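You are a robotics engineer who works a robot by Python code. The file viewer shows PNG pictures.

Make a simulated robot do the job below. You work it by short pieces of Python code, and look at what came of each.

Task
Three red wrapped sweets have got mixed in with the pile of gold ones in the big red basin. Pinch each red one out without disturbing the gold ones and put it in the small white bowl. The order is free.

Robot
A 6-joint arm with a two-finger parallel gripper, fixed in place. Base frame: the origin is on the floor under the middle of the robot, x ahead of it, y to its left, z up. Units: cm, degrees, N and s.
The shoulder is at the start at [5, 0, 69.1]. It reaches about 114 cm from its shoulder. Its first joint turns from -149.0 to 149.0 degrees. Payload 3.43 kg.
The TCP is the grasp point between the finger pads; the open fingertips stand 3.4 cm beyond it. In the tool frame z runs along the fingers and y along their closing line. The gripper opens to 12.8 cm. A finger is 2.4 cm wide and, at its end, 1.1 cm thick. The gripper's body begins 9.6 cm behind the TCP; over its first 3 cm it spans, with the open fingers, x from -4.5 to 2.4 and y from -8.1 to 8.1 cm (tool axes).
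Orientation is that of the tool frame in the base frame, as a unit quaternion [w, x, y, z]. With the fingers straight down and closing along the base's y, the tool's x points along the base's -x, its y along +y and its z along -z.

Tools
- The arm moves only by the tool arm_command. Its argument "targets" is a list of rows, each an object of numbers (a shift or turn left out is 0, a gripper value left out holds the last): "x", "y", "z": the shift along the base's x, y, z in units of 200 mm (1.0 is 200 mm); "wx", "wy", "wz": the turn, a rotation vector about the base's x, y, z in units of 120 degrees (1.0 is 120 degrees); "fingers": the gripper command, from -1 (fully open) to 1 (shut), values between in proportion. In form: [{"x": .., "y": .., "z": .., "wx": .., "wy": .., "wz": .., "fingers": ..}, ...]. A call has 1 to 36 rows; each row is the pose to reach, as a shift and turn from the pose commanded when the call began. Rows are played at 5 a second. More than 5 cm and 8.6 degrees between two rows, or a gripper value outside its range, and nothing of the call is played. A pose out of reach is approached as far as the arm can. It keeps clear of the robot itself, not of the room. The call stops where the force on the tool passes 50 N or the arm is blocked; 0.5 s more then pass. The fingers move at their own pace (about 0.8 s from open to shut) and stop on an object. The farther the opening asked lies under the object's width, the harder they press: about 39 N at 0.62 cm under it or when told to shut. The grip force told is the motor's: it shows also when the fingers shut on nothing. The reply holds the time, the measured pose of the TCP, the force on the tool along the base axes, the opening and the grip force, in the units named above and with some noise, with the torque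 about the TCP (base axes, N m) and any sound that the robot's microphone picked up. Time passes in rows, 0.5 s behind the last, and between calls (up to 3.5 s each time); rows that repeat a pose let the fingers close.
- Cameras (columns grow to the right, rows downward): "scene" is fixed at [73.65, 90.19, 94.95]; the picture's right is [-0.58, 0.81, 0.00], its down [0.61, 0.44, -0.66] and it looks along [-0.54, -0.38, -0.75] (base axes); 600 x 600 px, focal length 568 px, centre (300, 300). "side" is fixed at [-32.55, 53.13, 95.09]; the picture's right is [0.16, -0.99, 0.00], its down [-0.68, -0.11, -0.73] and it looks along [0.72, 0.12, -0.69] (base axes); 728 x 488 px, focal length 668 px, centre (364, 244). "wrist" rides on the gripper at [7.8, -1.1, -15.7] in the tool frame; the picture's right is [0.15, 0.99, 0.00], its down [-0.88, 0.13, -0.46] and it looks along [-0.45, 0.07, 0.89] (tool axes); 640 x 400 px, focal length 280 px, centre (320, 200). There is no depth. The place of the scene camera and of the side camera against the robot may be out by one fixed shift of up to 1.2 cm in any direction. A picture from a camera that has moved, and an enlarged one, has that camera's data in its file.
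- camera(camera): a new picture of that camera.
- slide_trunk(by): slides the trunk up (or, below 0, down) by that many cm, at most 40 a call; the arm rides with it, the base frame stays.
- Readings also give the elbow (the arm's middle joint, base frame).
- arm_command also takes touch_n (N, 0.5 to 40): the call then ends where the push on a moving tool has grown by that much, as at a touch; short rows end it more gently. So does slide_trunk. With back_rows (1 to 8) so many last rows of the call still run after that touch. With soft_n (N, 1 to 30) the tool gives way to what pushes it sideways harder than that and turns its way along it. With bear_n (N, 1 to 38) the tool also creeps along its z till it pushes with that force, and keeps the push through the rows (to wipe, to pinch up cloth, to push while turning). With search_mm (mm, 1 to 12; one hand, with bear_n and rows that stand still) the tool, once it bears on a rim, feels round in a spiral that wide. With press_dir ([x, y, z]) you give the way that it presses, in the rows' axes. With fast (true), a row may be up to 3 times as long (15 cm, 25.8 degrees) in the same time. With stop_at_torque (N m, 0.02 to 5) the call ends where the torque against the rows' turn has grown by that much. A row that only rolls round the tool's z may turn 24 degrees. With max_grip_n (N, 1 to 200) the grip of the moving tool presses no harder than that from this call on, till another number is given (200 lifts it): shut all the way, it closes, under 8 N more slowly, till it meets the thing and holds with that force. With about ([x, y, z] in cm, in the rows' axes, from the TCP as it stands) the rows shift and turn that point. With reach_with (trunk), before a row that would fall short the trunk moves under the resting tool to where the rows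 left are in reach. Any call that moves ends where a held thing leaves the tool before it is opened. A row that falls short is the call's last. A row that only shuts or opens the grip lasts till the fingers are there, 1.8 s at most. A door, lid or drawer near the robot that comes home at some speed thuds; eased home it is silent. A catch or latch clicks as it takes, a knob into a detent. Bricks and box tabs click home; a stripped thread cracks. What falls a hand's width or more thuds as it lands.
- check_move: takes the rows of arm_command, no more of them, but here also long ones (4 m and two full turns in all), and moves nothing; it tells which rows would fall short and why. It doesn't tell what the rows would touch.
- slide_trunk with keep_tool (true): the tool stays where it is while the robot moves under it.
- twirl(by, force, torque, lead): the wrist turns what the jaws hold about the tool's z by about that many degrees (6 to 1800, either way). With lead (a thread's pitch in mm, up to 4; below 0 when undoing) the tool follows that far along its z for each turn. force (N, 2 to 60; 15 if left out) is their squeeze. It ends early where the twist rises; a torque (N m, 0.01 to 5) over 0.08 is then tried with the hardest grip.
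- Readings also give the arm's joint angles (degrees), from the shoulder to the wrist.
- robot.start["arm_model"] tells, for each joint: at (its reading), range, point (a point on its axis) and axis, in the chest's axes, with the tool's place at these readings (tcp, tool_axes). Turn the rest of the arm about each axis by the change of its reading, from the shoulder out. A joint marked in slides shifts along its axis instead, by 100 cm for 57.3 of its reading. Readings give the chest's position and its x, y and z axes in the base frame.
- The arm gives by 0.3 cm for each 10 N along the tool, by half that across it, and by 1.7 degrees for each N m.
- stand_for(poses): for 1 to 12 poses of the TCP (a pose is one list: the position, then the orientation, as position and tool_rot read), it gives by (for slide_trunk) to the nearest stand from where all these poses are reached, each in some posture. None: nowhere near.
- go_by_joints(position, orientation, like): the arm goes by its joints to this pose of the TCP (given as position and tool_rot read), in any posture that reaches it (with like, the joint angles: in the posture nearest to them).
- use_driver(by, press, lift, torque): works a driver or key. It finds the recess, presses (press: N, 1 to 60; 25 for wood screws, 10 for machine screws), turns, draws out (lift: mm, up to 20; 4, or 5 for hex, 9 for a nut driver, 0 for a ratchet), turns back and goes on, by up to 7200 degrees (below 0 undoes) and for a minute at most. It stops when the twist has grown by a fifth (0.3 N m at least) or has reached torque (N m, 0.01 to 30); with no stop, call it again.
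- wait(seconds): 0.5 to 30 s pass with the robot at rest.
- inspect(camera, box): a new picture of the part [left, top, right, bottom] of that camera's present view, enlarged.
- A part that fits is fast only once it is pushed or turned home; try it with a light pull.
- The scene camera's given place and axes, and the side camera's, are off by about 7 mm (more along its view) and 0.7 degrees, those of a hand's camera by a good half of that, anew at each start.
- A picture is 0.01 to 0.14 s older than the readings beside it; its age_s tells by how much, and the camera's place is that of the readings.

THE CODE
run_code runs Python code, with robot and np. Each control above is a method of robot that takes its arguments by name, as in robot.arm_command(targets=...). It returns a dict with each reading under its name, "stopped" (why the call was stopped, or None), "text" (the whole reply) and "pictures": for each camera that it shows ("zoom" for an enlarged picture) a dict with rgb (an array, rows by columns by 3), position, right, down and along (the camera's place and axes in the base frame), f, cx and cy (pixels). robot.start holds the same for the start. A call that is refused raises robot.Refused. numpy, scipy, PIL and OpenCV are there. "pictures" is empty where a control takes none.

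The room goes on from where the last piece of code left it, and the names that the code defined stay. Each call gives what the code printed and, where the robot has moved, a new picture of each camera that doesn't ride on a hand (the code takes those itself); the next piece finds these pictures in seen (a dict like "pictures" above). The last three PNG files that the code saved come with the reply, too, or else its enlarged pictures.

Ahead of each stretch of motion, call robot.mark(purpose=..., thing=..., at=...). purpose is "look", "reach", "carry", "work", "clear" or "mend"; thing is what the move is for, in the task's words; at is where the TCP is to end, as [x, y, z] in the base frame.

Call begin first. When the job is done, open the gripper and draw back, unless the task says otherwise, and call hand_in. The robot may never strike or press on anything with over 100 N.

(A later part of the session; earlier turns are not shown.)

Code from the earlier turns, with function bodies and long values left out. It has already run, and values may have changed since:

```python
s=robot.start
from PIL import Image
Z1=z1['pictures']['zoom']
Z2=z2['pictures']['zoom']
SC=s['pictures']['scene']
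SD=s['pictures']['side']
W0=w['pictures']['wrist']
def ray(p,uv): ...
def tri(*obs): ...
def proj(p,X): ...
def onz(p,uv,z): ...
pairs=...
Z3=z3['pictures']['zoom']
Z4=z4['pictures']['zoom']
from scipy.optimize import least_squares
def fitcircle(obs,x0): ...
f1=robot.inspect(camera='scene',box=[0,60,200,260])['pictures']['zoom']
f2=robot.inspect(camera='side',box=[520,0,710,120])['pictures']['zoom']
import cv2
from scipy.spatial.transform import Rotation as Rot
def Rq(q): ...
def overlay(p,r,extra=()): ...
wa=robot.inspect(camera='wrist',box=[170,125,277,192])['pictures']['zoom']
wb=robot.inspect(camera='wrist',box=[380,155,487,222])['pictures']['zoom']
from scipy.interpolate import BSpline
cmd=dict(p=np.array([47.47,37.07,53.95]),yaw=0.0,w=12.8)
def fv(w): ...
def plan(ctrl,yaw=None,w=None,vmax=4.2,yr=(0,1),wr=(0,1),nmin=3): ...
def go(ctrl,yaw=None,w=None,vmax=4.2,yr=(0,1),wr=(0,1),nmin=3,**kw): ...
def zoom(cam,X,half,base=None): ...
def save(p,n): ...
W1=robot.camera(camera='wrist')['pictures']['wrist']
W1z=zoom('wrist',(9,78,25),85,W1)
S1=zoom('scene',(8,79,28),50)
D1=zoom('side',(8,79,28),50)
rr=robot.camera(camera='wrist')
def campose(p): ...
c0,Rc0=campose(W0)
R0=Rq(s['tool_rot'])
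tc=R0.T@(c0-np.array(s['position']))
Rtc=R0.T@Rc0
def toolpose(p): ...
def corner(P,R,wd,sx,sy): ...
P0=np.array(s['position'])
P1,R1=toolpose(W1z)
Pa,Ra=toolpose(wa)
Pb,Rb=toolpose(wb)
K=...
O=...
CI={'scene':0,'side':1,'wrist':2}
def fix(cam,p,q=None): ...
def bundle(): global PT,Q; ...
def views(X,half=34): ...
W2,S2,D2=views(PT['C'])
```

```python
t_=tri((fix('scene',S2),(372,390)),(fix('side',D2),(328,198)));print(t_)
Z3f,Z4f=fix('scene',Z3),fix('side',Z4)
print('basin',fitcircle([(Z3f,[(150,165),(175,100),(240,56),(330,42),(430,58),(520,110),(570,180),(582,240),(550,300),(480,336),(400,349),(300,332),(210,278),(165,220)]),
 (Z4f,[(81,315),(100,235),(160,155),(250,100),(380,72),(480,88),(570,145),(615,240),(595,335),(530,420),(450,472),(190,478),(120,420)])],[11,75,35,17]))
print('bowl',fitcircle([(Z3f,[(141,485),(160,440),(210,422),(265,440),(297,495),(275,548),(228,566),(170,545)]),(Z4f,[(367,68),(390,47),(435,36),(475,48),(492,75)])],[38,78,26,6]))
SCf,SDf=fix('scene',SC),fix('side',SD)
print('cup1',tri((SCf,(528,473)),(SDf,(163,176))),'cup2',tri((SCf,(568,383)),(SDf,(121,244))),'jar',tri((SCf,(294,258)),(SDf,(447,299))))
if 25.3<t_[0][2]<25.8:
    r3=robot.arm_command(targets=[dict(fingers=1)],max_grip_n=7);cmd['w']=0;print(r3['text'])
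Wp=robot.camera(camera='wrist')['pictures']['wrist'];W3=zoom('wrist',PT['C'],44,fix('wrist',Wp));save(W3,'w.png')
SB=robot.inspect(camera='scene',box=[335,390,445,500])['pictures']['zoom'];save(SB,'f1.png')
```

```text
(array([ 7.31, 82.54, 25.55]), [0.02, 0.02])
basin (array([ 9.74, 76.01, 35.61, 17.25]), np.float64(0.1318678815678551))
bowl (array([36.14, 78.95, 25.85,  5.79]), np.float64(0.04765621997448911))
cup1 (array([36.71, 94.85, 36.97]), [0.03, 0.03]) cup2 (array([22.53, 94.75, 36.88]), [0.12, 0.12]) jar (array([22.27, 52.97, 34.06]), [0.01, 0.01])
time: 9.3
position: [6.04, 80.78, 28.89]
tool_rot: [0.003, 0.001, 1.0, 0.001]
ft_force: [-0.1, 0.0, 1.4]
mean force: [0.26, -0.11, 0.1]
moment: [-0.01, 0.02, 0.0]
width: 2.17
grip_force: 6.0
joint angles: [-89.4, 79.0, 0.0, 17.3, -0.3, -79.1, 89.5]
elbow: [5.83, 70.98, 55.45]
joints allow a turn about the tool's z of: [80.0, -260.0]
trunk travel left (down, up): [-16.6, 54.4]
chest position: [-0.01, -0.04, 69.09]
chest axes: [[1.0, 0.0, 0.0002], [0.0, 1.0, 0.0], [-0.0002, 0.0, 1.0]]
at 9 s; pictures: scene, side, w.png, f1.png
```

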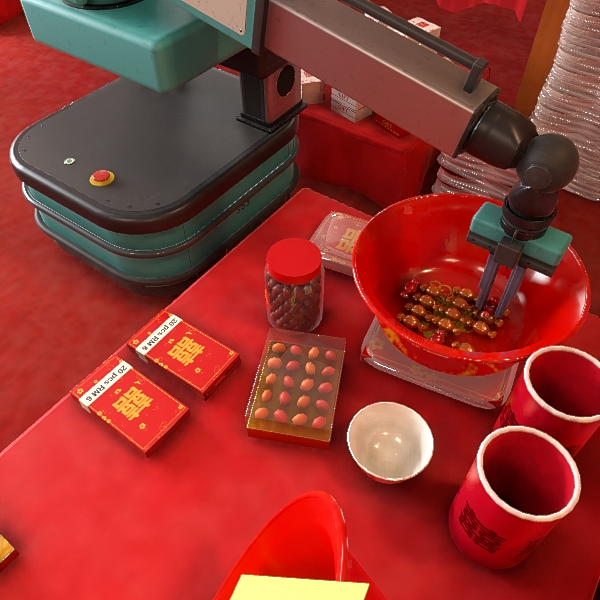

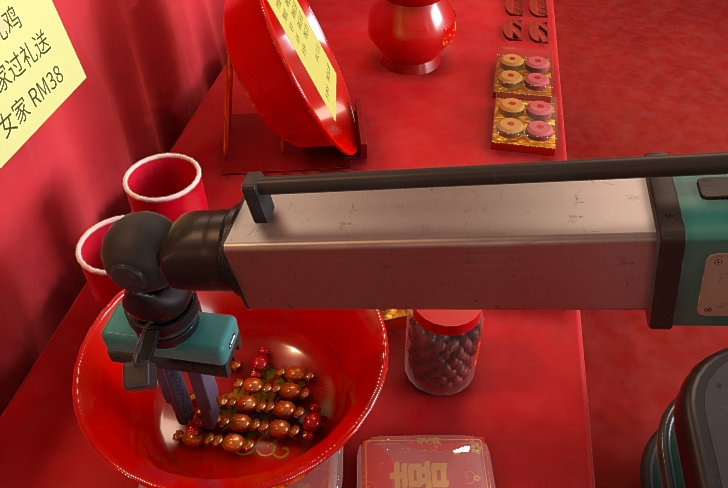

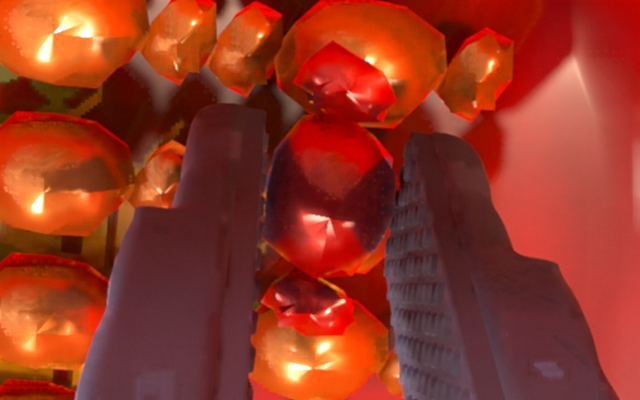

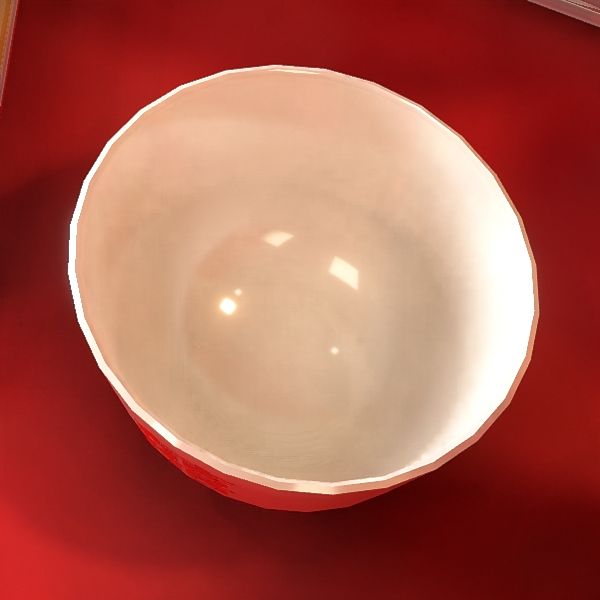

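```python
SBf=fix('scene',SB);th=np.linspace(0,2*np.pi,60)
im=np.ascontiguousarray(SB['rgb']).copy()
g=cv2.createCLAHE(6,(4,4)).apply(cv2.GaussianBlur(im[...,1],(0,0),2));im2=np.dstack([g]*3)
for z,rad,col in((21.0,2.4,(0,255,0)),(20.1,2.4,(0,0,255)),(22.5,4.2,(0,255,255))):
    c=np.stack([36.14+rad*np.cos(th),78.95+rad*np.sin(th),z+0*th],1);cv2.polylines(im,[np.round(proj(SBf,c)).astype(np.int32)],True,col,1)
save(np.hstack([im,im2]),'f1.png')
print('table',tri((SCf,(147,457)),(SDf,(462,212))))
print(plan([(6.16,80.65,36),(12,80,45),(36.14,78.6,46),(36.14,78.6,36),(36.14,78.6,27)],vmax=3.6)[1])
```

```text
table (array([55.58, 51.53, 20.06]), [0.39, 0.39])
[[ 6.16 80.65 28.97]
 [ 6.16 80.65 29.38]
 [ 6.19 80.65 30.41]
 [ 6.31 80.63 32.06]
 [ 6.65 80.6  34.31]
 [ 7.41 80.51 37.09]
 [ 8.88 80.35 40.19]
 [11.34 80.12 42.65]
 [14.52 79.89 44.08]
 [17.93 79.67 44.89]
 [21.41 79.46 45.33]
 [24.91 79.25 45.53]
 [28.42 79.05 45.48]
 [31.88 78.85 45.  ]
 [35.03 78.66 43.53]
 [36.14 78.6  40.34]
 [36.14 78.6  36.92]
 [36.14 78.6  33.97]
 [36.14 78.6  31.54]
 [36.14 78.6  29.63]
 [36.14 78.6  28.24]
 [36.14 78.6  27.36]
 [36.14 78.6  27.  ]]
at 9 s; pictures: f1.png
```

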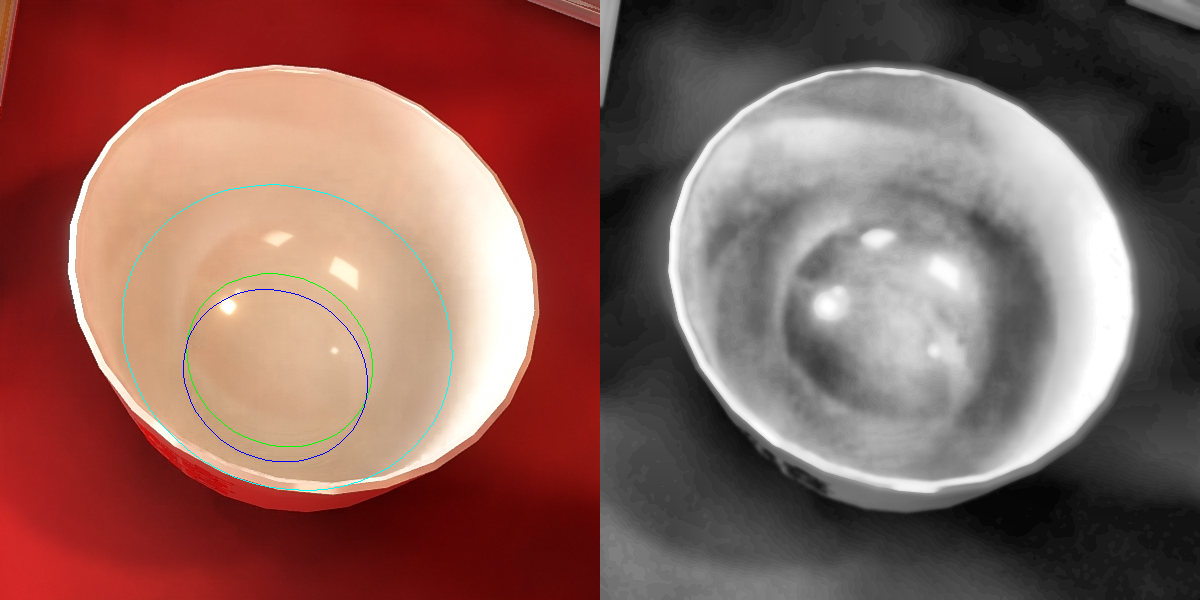

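```python
robot.mark(purpose='carry',thing='first red sweet to the small white bowl',at=[36.14,78.45,25.15])
r4=go([(6.16,80.65,36),(12,80,44),(36.14,78.45,45.5),(36.14,78.45,35),(36.14,78.45,26.6)],vmax=3.6)
if not r4['stopped'] and r4['width']>1.5:
    r5=go([(36.14,78.45,25.15)],vmax=0.6,touch_n=2.5)
Wp=robot.camera(camera='wrist')['pictures']['wrist'];save(zoom('wrist',(36.14,78.9,22),110,fix('wrist',Wp)),'w.png')
save(robot.inspect(camera='scene',box=[335,390,445,500])['pictures']['zoom'],'f1.png')
save(robot.inspect(camera='side',box=[160,320,340,480])['pictures']['zoom'],'f2.png')
```

```text
22 rows {'stopped': None, 'time': 14.0, 'position': [36.07, 78.68, 26.48], 'tool_rot': [0.001, 0.0, 1.0, 0.0], 'ft_force': [-0.4, -0.6, -0.1], 'width': 2.17, 'grip_force': 6.5}
['joint angles: [-68.4, 77.9, 0.0, 19.7, -0.1, -77.9, 68.6]', "joints allow a turn about the tool's z of: [100.0, -240.0]"]
4 rows {'stopped': None, 'time': 15.2, 'position': [36.1, 78.52, 25.12], 'tool_rot': [0.001, 0.0, 1.0, 0.0], 'ft_force': [0.0, 0.0, 0.4], 'width': 2.17, 'grip_force': 5.9}
['joint angles: [-68.4, 77.0, 0.0, 19.9, -0.1, -76.9, 68.5]', "joints allow a turn about the tool's z of: [100.0, -240.0]"]
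at 15 s; pictures: scene, side, w.png, f1.png, f2.png
```

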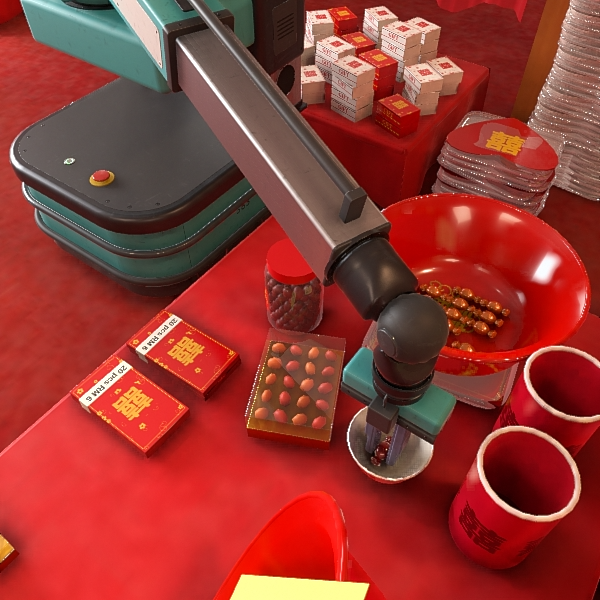

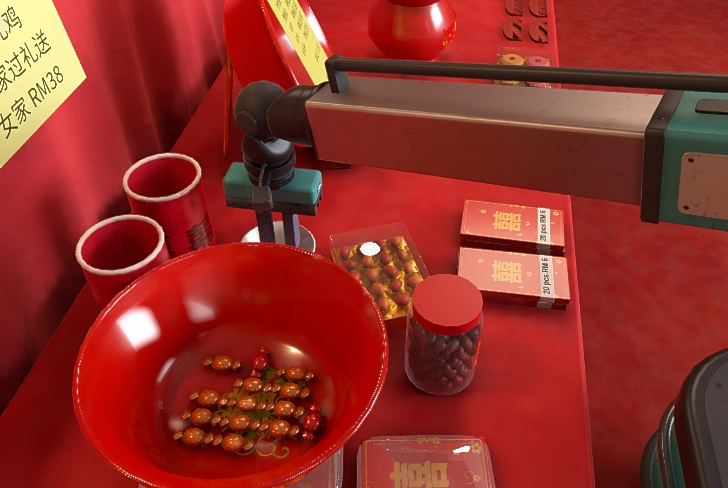

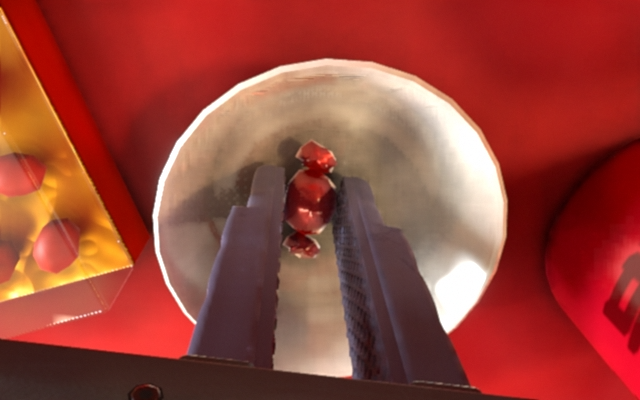

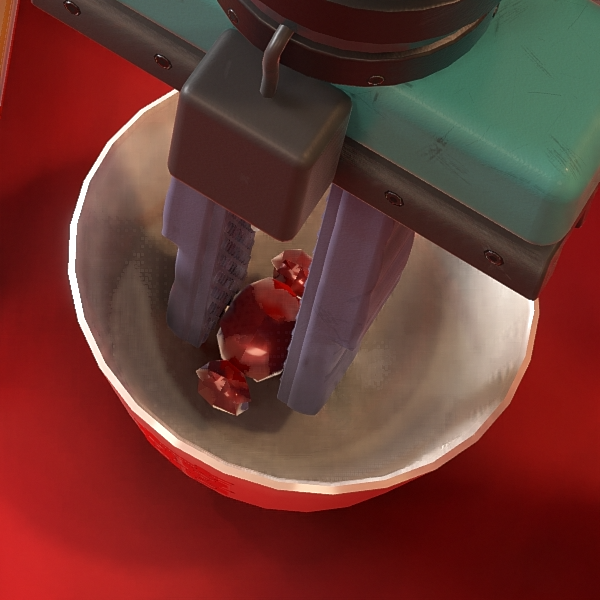

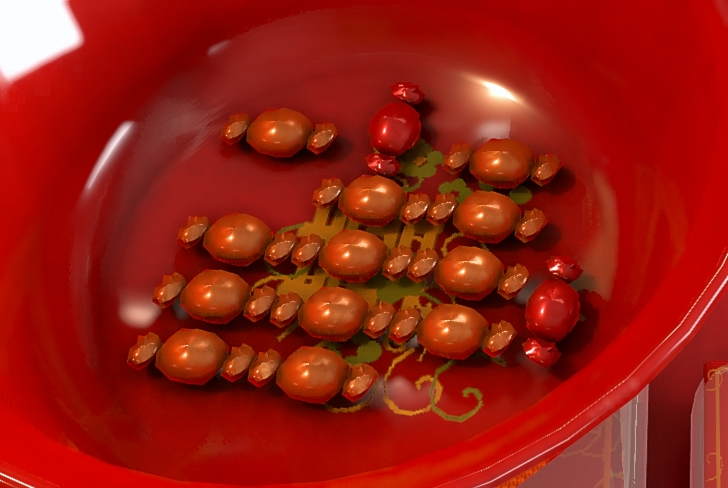

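```python
robot.mark(purpose='clear',thing='first red sweet in the small white bowl',at=[36.14,78.45,25.15])
r=robot.arm_command(targets=[dict(fingers=fv(2.95))]);cmd['w']=2.95;print(r['text'])
def go_step_w(ctrl,w,frac=0.45,**kw):
    # the opening is set in one step, mid-way
    pk={k:kw.pop(k) for k in('yaw','vmax','yr') if k in kw}
    return go(ctrl,w=w,wr=(frac,frac+1e-4),**pk,**kw)
robot.mark(purpose='reach',thing='second red sweet, between gold ones',at=[16.7,76.08,27.35])
r6=go_step_w([(36.14,78.45,35),(36,78.4,45),(16.7,76.08,45),(16.7,76.08,36),(16.7,76.08,29.6)],2.56,vmax=3.8)
W6,S6,D6=views(PT['B'],26)
save(np.hstack([S6['rgb'],robot.inspect(camera='scene',box=[335,390,445,500])['pictures']['zoom']['rgb']]),'f1.png')
```

```text
time: 16.0
position: [36.16, 78.56, 25.08]
tool_rot: [0.001, 0.0, 1.0, 0.0]
ft_force: [-0.7, 0.8, -0.1]
mean force: [-0.18, 0.45, 0.06]
moment: [0.02, -0.01, -0.01]
width: 2.99
grip_force: 0.0
joint angles: [-68.4, 77.1, 0.0, 19.9, -0.1, -77.0, 68.5]
elbow: [32.64, 69.68, 52.16]
joints allow a turn about the tool's z of: [100.0, -240.0]
trunk travel left (down, up): [-16.6, 54.4]
chest position: [-0.0, -0.03, 69.08]
chest axes: [[1.0, 0.0, 0.0001], [0.0, 1.0, -0.0001], [-0.0001, 0.0001, 1.0]]
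18 rows {'stopped': None, 'time': 20.1, 'position': [16.73, 76.01, 29.47], 'tool_rot': [0.002, 0.0, 1.0, 0.001], 'ft_force': [0.2, 0.7, -0.1], 'width': 2.56, 'grip_force': 0.1}
['joint angles: [-81.3, 79.0, 0.0, 15.1, -0.1, -78.8, 81.5]', "joints allow a turn about the tool's z of: [90.0, -250.0]"]
tcp [16.8  75.89 29.73] [ 0.14 -0.11 -0.21]
at 20 s; pictures: scene, side, w.png, f2.png, f1.png
```

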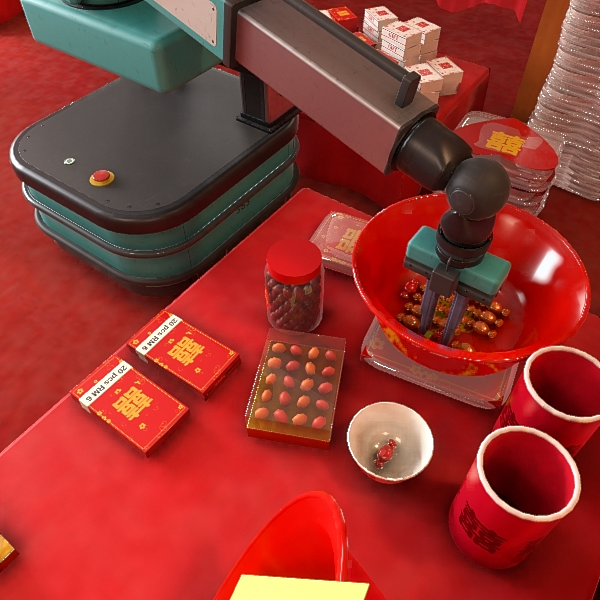

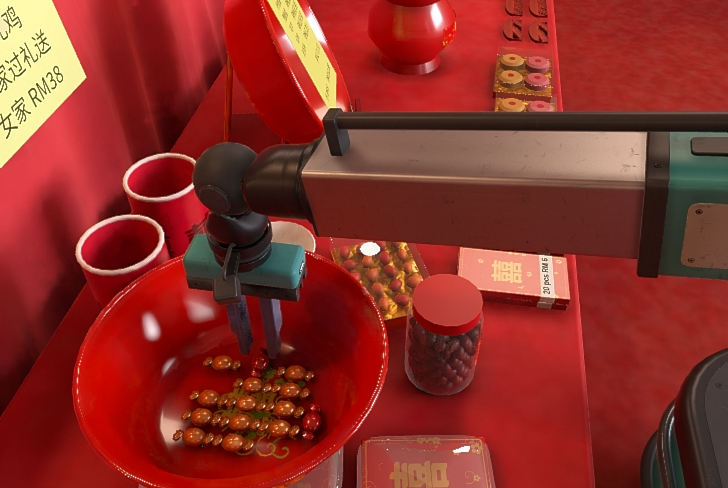

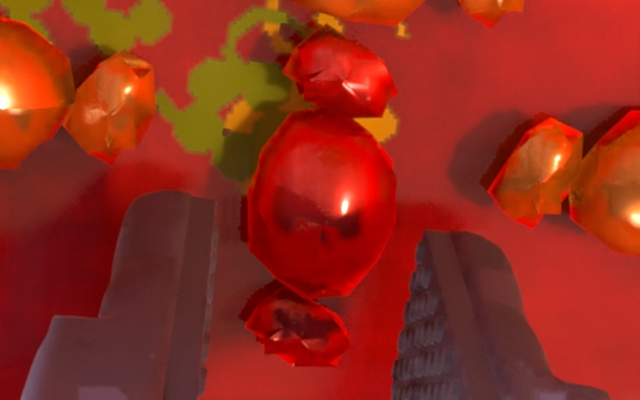

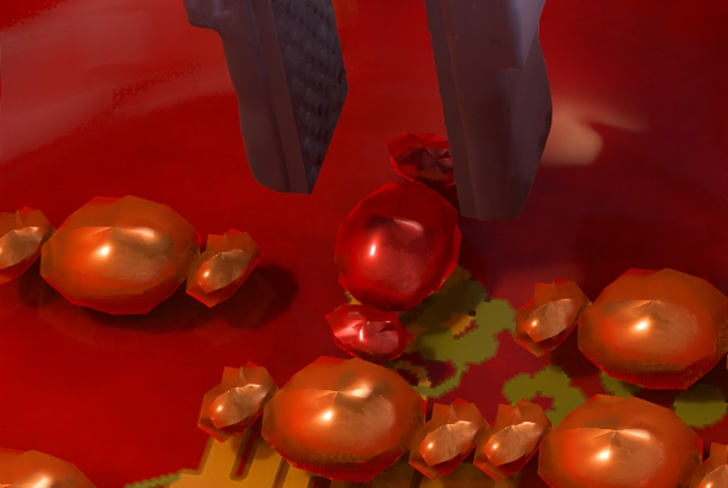

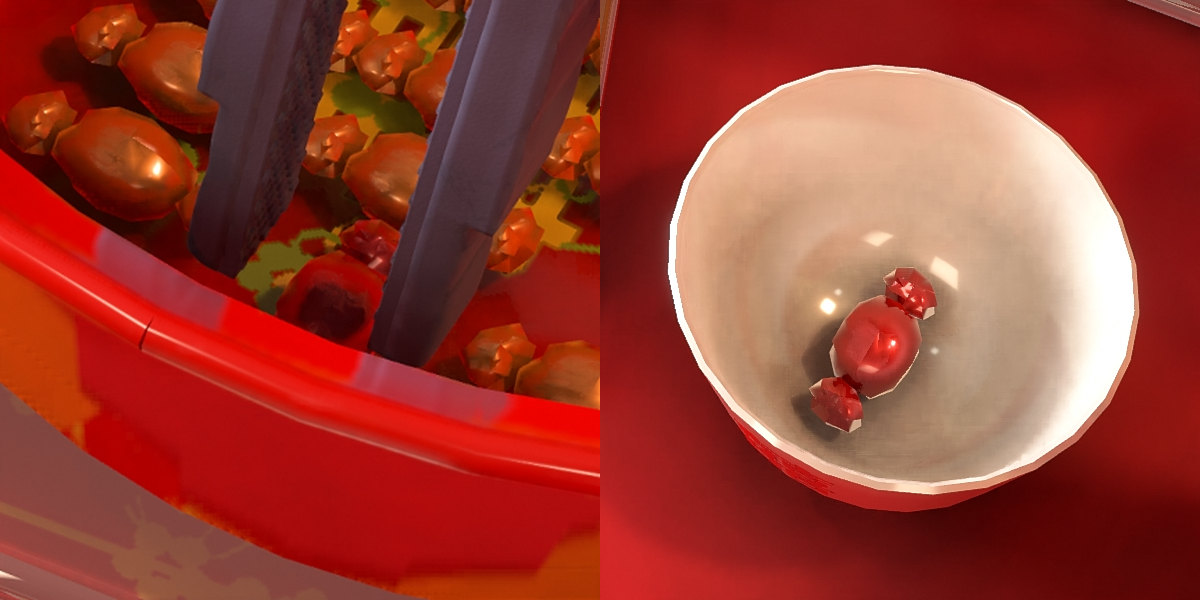

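```python
def fit_tcp(obs,R,wd,P):
    def res(P):
        return np.concatenate([(proj(fix(c,p),P+R@np.array([(1.2+Q[18])*sx,sy*(wd/2+Q[19]),3.4]))-uv)*85/p['f'] for c,p,uv,sx,sy in obs])
    o=least_squares(res,np.array(P,float));return o.x,np.abs(o.fun).max()
P6,e=fit_tcp([('scene',S6,(233,278),-1,-1),('scene',S6,(369,349),-1,1),('side',D6,(310,193),1,1),('side',D6,(347,86),-1,1),('side',D6,(460,215),1,-1)],toolpose(W6)[1],2.56,cmd['p']);print('tcp by fixed cams',P6,e)
Wf=fix('wrist',W6);Pw=toolpose(W6)[0]
Wf['position']=Wf['position']+(P6-Pw)
for n,uv in {'B':(322,203),'B left':(249,195),'B right':(396,213),'B-':(341,73),'B+':(296,326),'g4 tail':(110,108),'g4 tip':(157,115),'g10 tail':(537,170),'g10 tip':(487,188)}.items(): print(n,onz(Wf,uv,24.42))
for n,uv in {'fL in':(217,200),'fL out':(126,203),'fR in':(425,230),'fR out':(505,250)}.items(): print(n,onz(Wf,uv,P6[2]-3.4+(0.25 if 'out' in n else 0)))
Df=fix('side',D6)
for n,uv in {'B':(397,246),'g4 tip':(514,330),'g10 tip':(261,255)}.items(): print(n,onz(Df,uv,24.42))
```

```text
tcp by fixed cams [16.8  75.98 29.7 ] 0.04013758153338333
B [16.09 76.15 24.42]
B left [16.11 75.12 24.42]
B right [16.09 77.21 24.42]
B- [14.23 76.12 24.42]
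B+ [18.   76.06 24.42]
g4 tail [15.15 73.07 24.42]
g4 tip [15.16 73.71 24.42]
g10 tail [15.19 79.04 24.42]
g10 tip [15.55 78.4  24.42]
fL in [15.61 74.66 26.3 ]
fL out [15.72 73.52 26.55]
fR in [15.63 77.37 26.3 ]
fR out [15.67 78.4  26.55]
B [16.09 76.13 24.42]
g4 tip [14.68 73.61 24.42]
g10 tip [15.51 78.46 24.42]
at 20 s; pictures: none, as the robot has not moved
```

```python
robot.mark(purpose='reach',thing='second red sweet, between gold ones',at=[16.75,76.18,27.3])
r7=go([(16.75,76.18,29.1),(16.75,76.18,28.5),(16.75,76.18,27.3)],vmax=0.55,touch_n=2.5)
W7,S7,D7=views(PT['B'],26)
```

```text
6 rows {'stopped': None, 'time': 21.6, 'position': [16.71, 76.33, 27.3], 'tool_rot': [0.002, 0.0, 1.0, 0.001], 'ft_force': [0.1, 0.0, 0.9], 'width': 2.56, 'grip_force': 0.1}
['joint angles: [-81.3, 77.4, 0.0, 15.5, -0.1, -77.3, 81.5]', "joints allow a turn about the tool's z of: [90.0, -250.0]"]
tcp [16.8  76.22 27.41] [ 0.19 -0.19 -0.2 ]
at 22 s; pictures: scene, side, w.png, f1.png, f2.png
```

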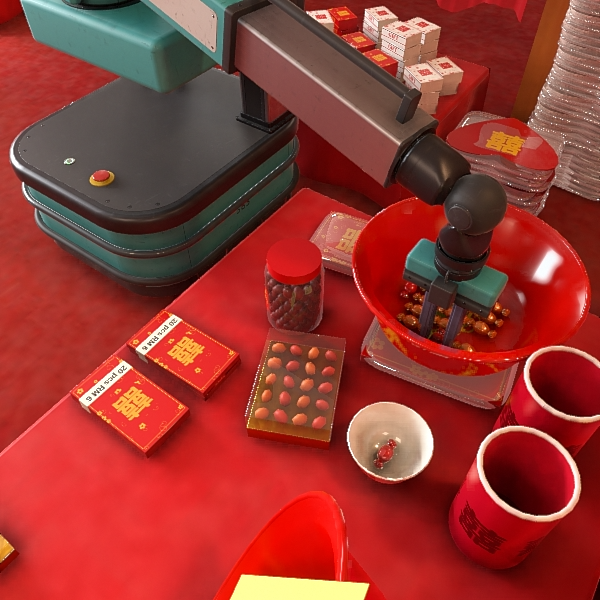

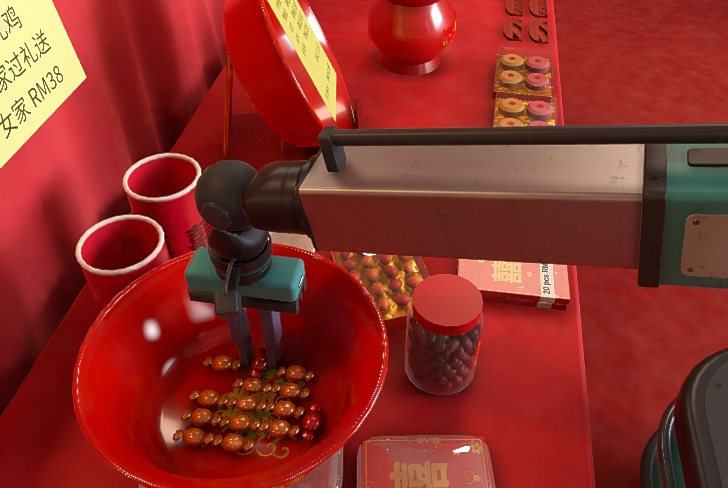

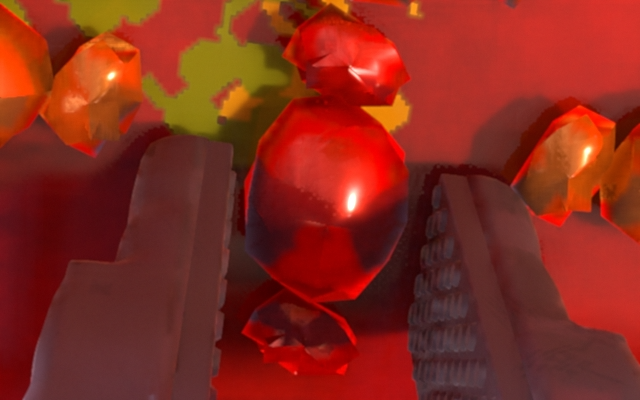

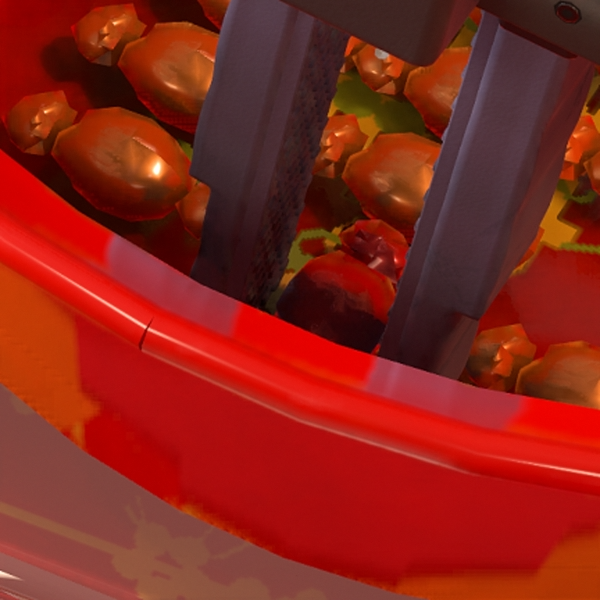

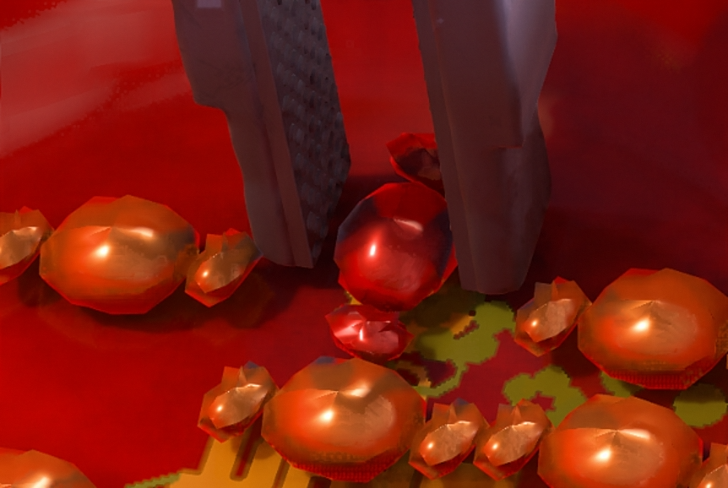

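```python
r=robot.arm_command(targets=[dict(fingers=1)],max_grip_n=7);cmd['w']=0;print(r['width'],r['grip_force'],r['mean force'] if 'mean force' in r else '')
print('first in bowl',onz(SBf,(276,346),21.8),onz(SBf,(311,292),21.8),onz(SBf,(236,404),21.8))
W8,S8,D8=views(PT['B'],26)
```

```text
2.17 7.3 [-0.1, -0.1, 0.35]
first in bowl [36.28 78.83 21.8 ] [34.44 78.83 21.8 ] [38.25 78.79 21.8 ]
tcp [16.8  76.24 27.39] [ 0.2  -0.22 -0.2 ]
at 22 s; pictures: scene, side, w.png, f1.png, f2.png
```

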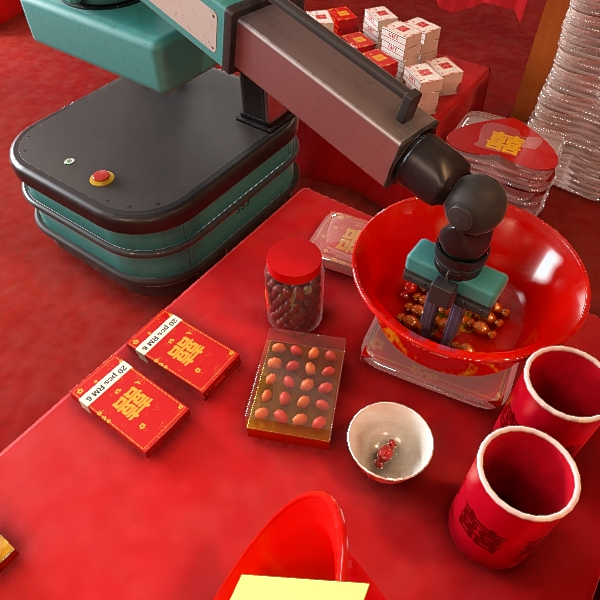

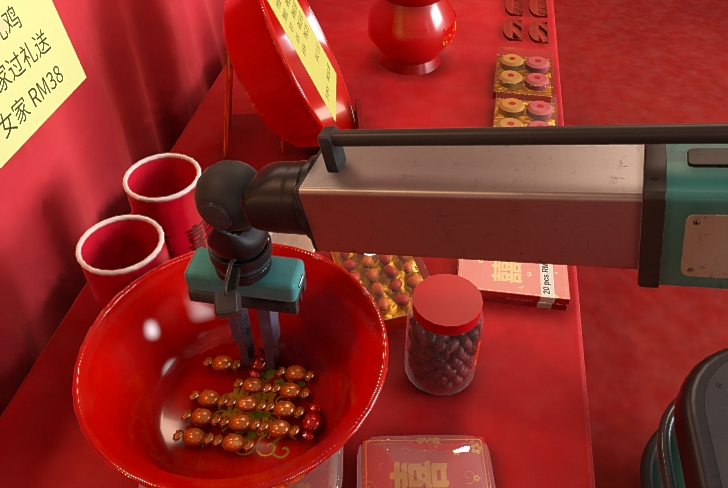

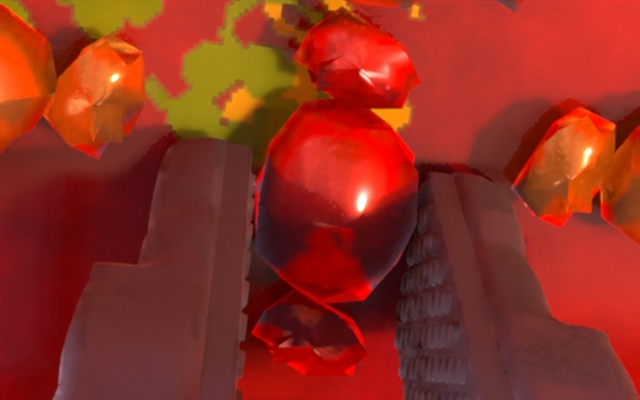

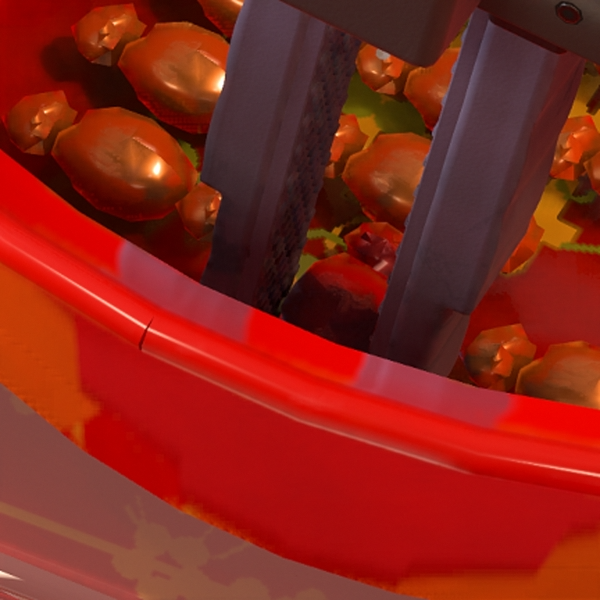

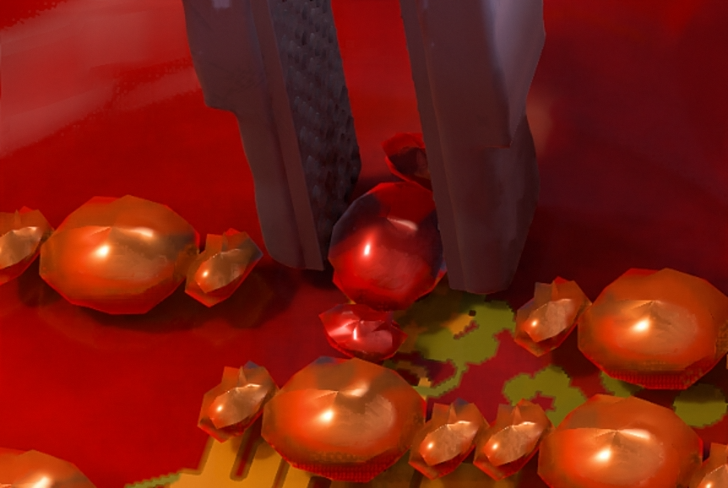

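```python
robot.mark(purpose='carry',thing='second red sweet to the small white bowl',at=[36.4,77.35,26.6])
r4=go([(16.75,76.18,30),(16.75,76.18,36),(18,76.2,44.5),(36.4,77.35,45),(36.4,77.35,36),(36.4,77.35,27.9)],vmax=3.4)
if not r4['stopped'] and r4['width']>1.5:
    r5=go([(36.4,77.35,26.6)],vmax=0.6,touch_n=2.5)
Wp=robot.camera(camera='wrist')['pictures']['wrist'];save(zoom('wrist',(36.14,78.9,22),90,fix('wrist',Wp)),'w.png')
save(robot.inspect(camera='scene',box=[335,390,445,500])['pictures']['zoom'],'f1.png')
D9=robot.inspect(camera='side',box=[160,320,340,480])['pictures']['zoom']
im=np.ascontiguousarray(D9['rgb']).copy()
for rad in (10,11,12):
    c=np.stack([9.74+rad*np.cos(th),76.03+rad*np.sin(th),23.5+0*th],1);cv2.polylines(im,[np.round(proj(fix('side',D9),c)).astype(np.int32)],True,(0,255,0),1)
save(np.hstack([D9['rgb'],im]),'f2.png')
```

```text
20 rows {'stopped': None, 'time': 26.7, 'position': [36.18, 77.42, 27.95], 'tool_rot': [0.0, 0.0, 1.0, 0.001], 'ft_force': [-0.3, -0.1, 0.1], 'width': 2.17, 'grip_force': 7.5}
['joint angles: [-68.0, 78.7, 0.0, 19.0, 0.0, -78.6, 68.1]', "joints allow a turn about the tool's z of: [100.0, -240.0]"]
3 rows {'stopped': None, 'time': 27.7, 'position': [36.27, 77.5, 26.6], 'tool_rot': [0.0, 0.0, 1.0, 0.0], 'ft_force': [0.9, -1.1, -0.5], 'width': 2.17, 'grip_force': 7.3}
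['joint angles: [-68.0, 77.9, 0.0, 19.2, 0.0, -77.8, 68.1]', "joints allow a turn about the tool's z of: [100.0, -240.0]"]
at 28 s; pictures: scene, side, w.png, f1.png, f2.png
```

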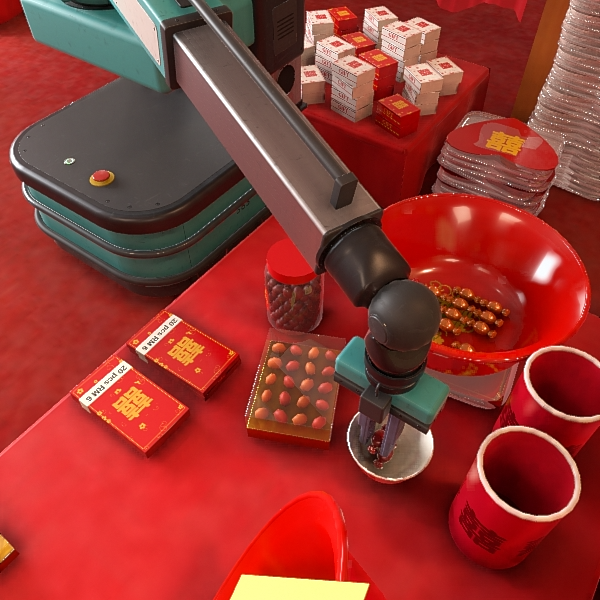

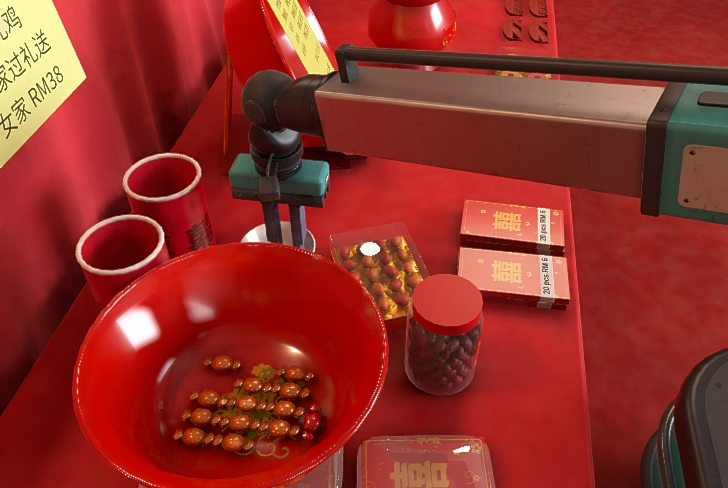

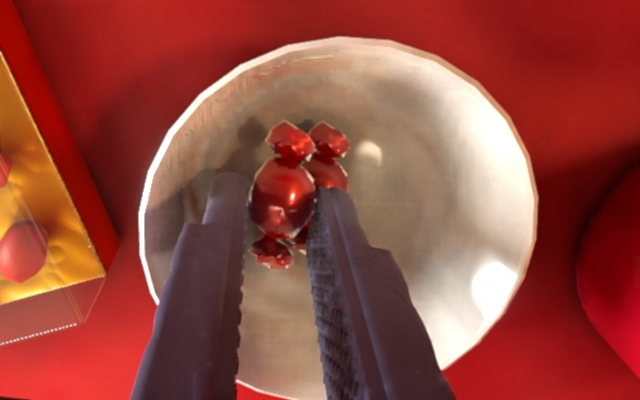

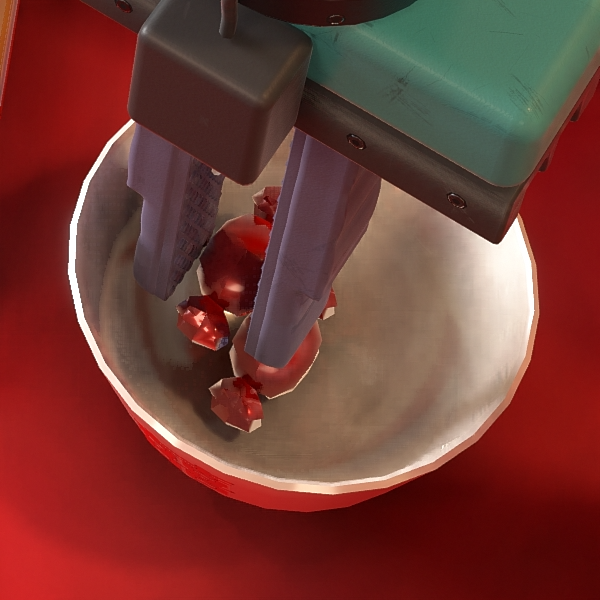

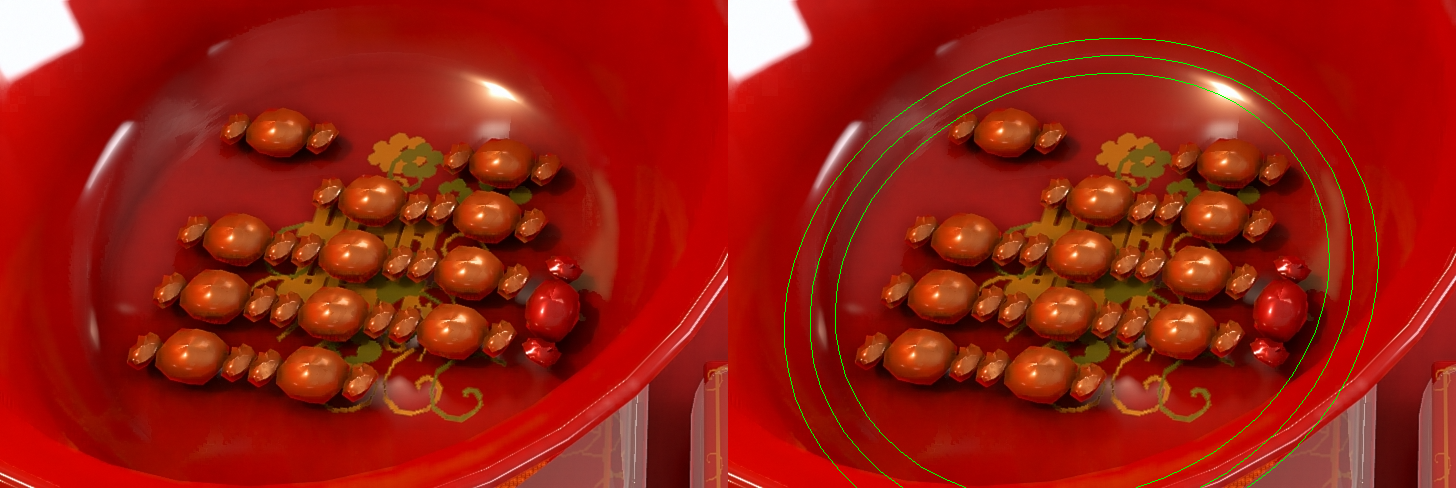

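```python
for z in (23.2,23.7,24.2,25):
    print(z,[round(float(np.hypot(*(onz(Z3f,uv,z)[:2]-[9.74,76.03]))),2) for uv in [(200,283),(240,330),(300,362),(370,375),(430,362)]],
      [round(float(np.hypot(*(onz(fix('scene',Z1),uv,z)[:2]-[9.74,76.03]))),2) for uv in [(0,437),(105,520),(200,562),(300,590)]])
W1f=fix('wrist',W1z)
im=cv2.resize(W1z['rgb'],None,fx=2,fy=2,interpolation=cv2.INTER_CUBIC)
for rad in (9.5,10.5):
    c=np.stack([9.74+rad*np.cos(th),76.03+rad*np.sin(th),23.5+(rad-9.5)*.55+0*th],1);cv2.polylines(im,[np.round(2*proj(W1f,c)).astype(np.int32)],True,(0,255,0),1)
def foot(P,yaw,wd):
    R=Rot.from_euler('z',yaw,degrees=True).as_matrix()@R0;h=wd/2
    return [np.array([[1.2,sg*h,0],[-1.2,sg*h,0],[-1.2,sg*(h+1.1),0],[1.2,sg*(h+1.1),0]])@R.T+P for sg in(1,-1)]
for c in foot(np.array([8.67,67.56,24.4]),83,5.5):
    print(c,np.hypot(*(c[:,:2]-[9.74,76.03]).T))
    cv2.polylines(im,[np.round(2*proj(W1f,c)).astype(np.int32)],True,(0,255,255),1)
save(im,'w.png')
```

```text
23.2 [12.08, 11.22, 10.9, 11.38, 12.03] [11.79, 11.25, 10.93, 10.93]
23.7 [12.23, 11.53, 11.27, 11.69, 12.19] [12.04, 11.59, 11.3, 11.29]
24.2 [12.39, 11.84, 11.63, 12.0, 12.36] [12.3, 11.93, 11.66, 11.65]
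25 [12.67, 12.35, 12.22, 12.5, 12.66] [12.73, 12.48, 12.25, 12.22]
[[ 5.79 66.7  24.4 ]
 [ 6.09 69.09 24.4 ]
 [ 4.99 69.22 24.4 ]
 [ 4.7  66.84 24.4 ]] [10.13  7.85  8.3  10.48]
[[11.25 66.03 24.4 ]
 [11.55 68.42 24.4 ]
 [12.64 68.28 24.4 ]
 [12.35 65.9  24.4 ]] [10.11  7.83  8.27 10.46]
at 28 s; pictures: w.png
```

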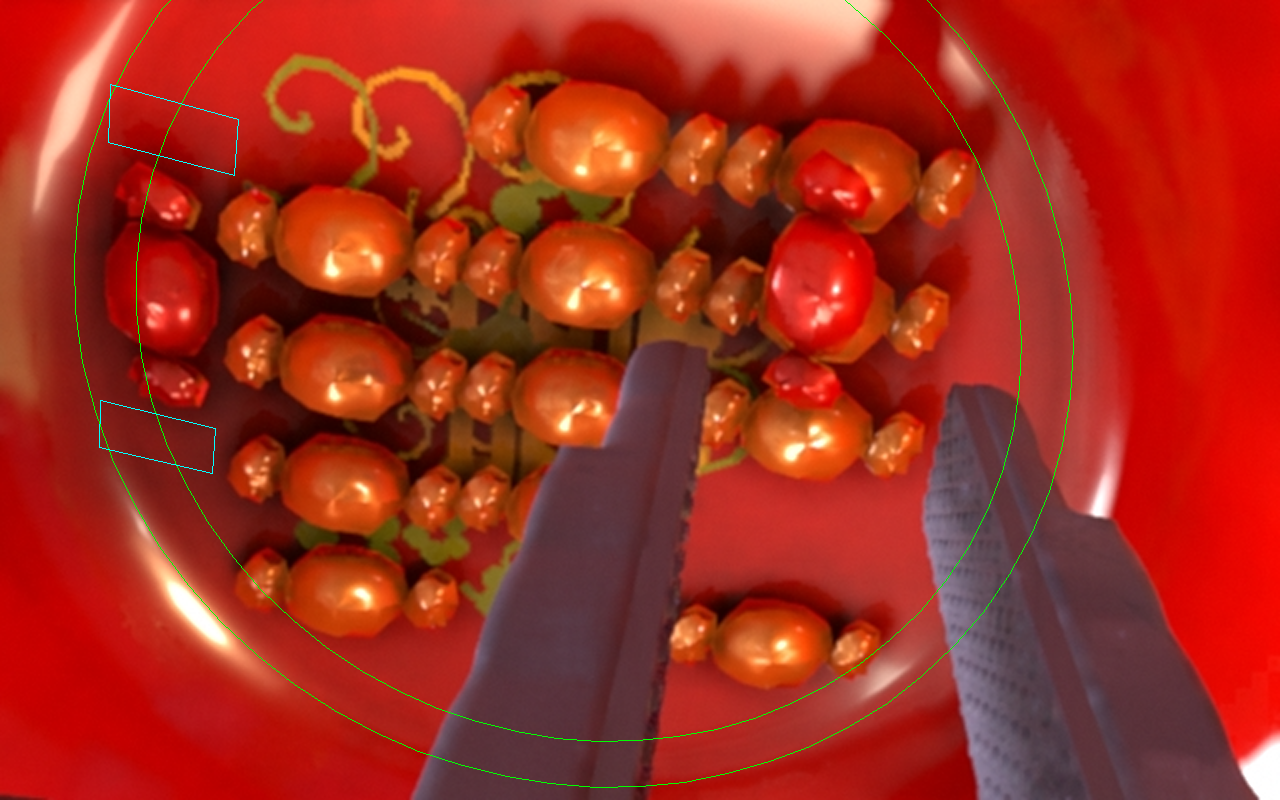

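```python
robot.mark(purpose='clear',thing='second red sweet in the small white bowl',at=[36.4,77.35,26.6])
r=robot.arm_command(targets=[dict(fingers=fv(2.9))]);cmd['w']=2.9;print(r['text'])
SB2=robot.inspect(camera='scene',box=[335,390,445,500])['pictures']['zoom']
robot.mark(purpose='reach',thing='third red sweet, at the edge of the pile',at=[8.67,67.5,27.35])
r6=go([(36.4,77.35,36),(36,77.3,45),(10,70,45),(8.67,67.5,37),(8.67,67.5,29.6)],yaw=84.5,w=5.6,wr=(0.3,0.6),yr=(0.12,0.88),vmax=3.8)
W10,S10,D10=views(PT['A'],36)
save(np.hstack([S10['rgb'],robot.inspect(camera='scene',box=[335,390,445,500])['pictures']['zoom']['rgb']]),'f1.png')
```

```text
time: 28.4
position: [36.26, 77.52, 26.6]
tool_rot: [0.0, 0.0, 1.0, 0.001]
ft_force: [0.1, 0.9, 0.6]
mean force: [-0.06, 0.03, 0.12]
moment: [0.03, 0.0, -0.03]
width: 2.94
grip_force: 0.0
joint angles: [-68.0, 77.8, 0.0, 19.2, 0.0, -77.8, 68.1]
elbow: [32.59, 68.5, 53.69]
joints allow a turn about the tool's z of: [100.0, -240.0]
trunk travel left (down, up): [-16.6, 54.4]
chest position: [-0.0, -0.03, 69.08]
chest axes: [[1.0, 0.0, 0.0002], [0.0, 1.0, -0.0001], [-0.0002, 0.0001, 1.0]]
21 rows {'stopped': None, 'time': 33.0, 'position': [8.77, 67.64, 29.51], 'tool_rot': [0.0, -0.672, 0.74, 0.0], 'ft_force': [0.0, -0.1, -0.8], 'width': 5.63, 'grip_force': 0.1}
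['joint angles: [-86.9, 77.5, 0.0, 9.9, 0.0, -77.5, 2.4]', "joints allow a turn about the tool's z of: [170.0, -170.0]"]
tcp [ 8.69 67.68 29.68] [-0.04  0.16 84.5 ]
at 33 s; pictures: scene, side, w.png, f2.png, f1.png
```

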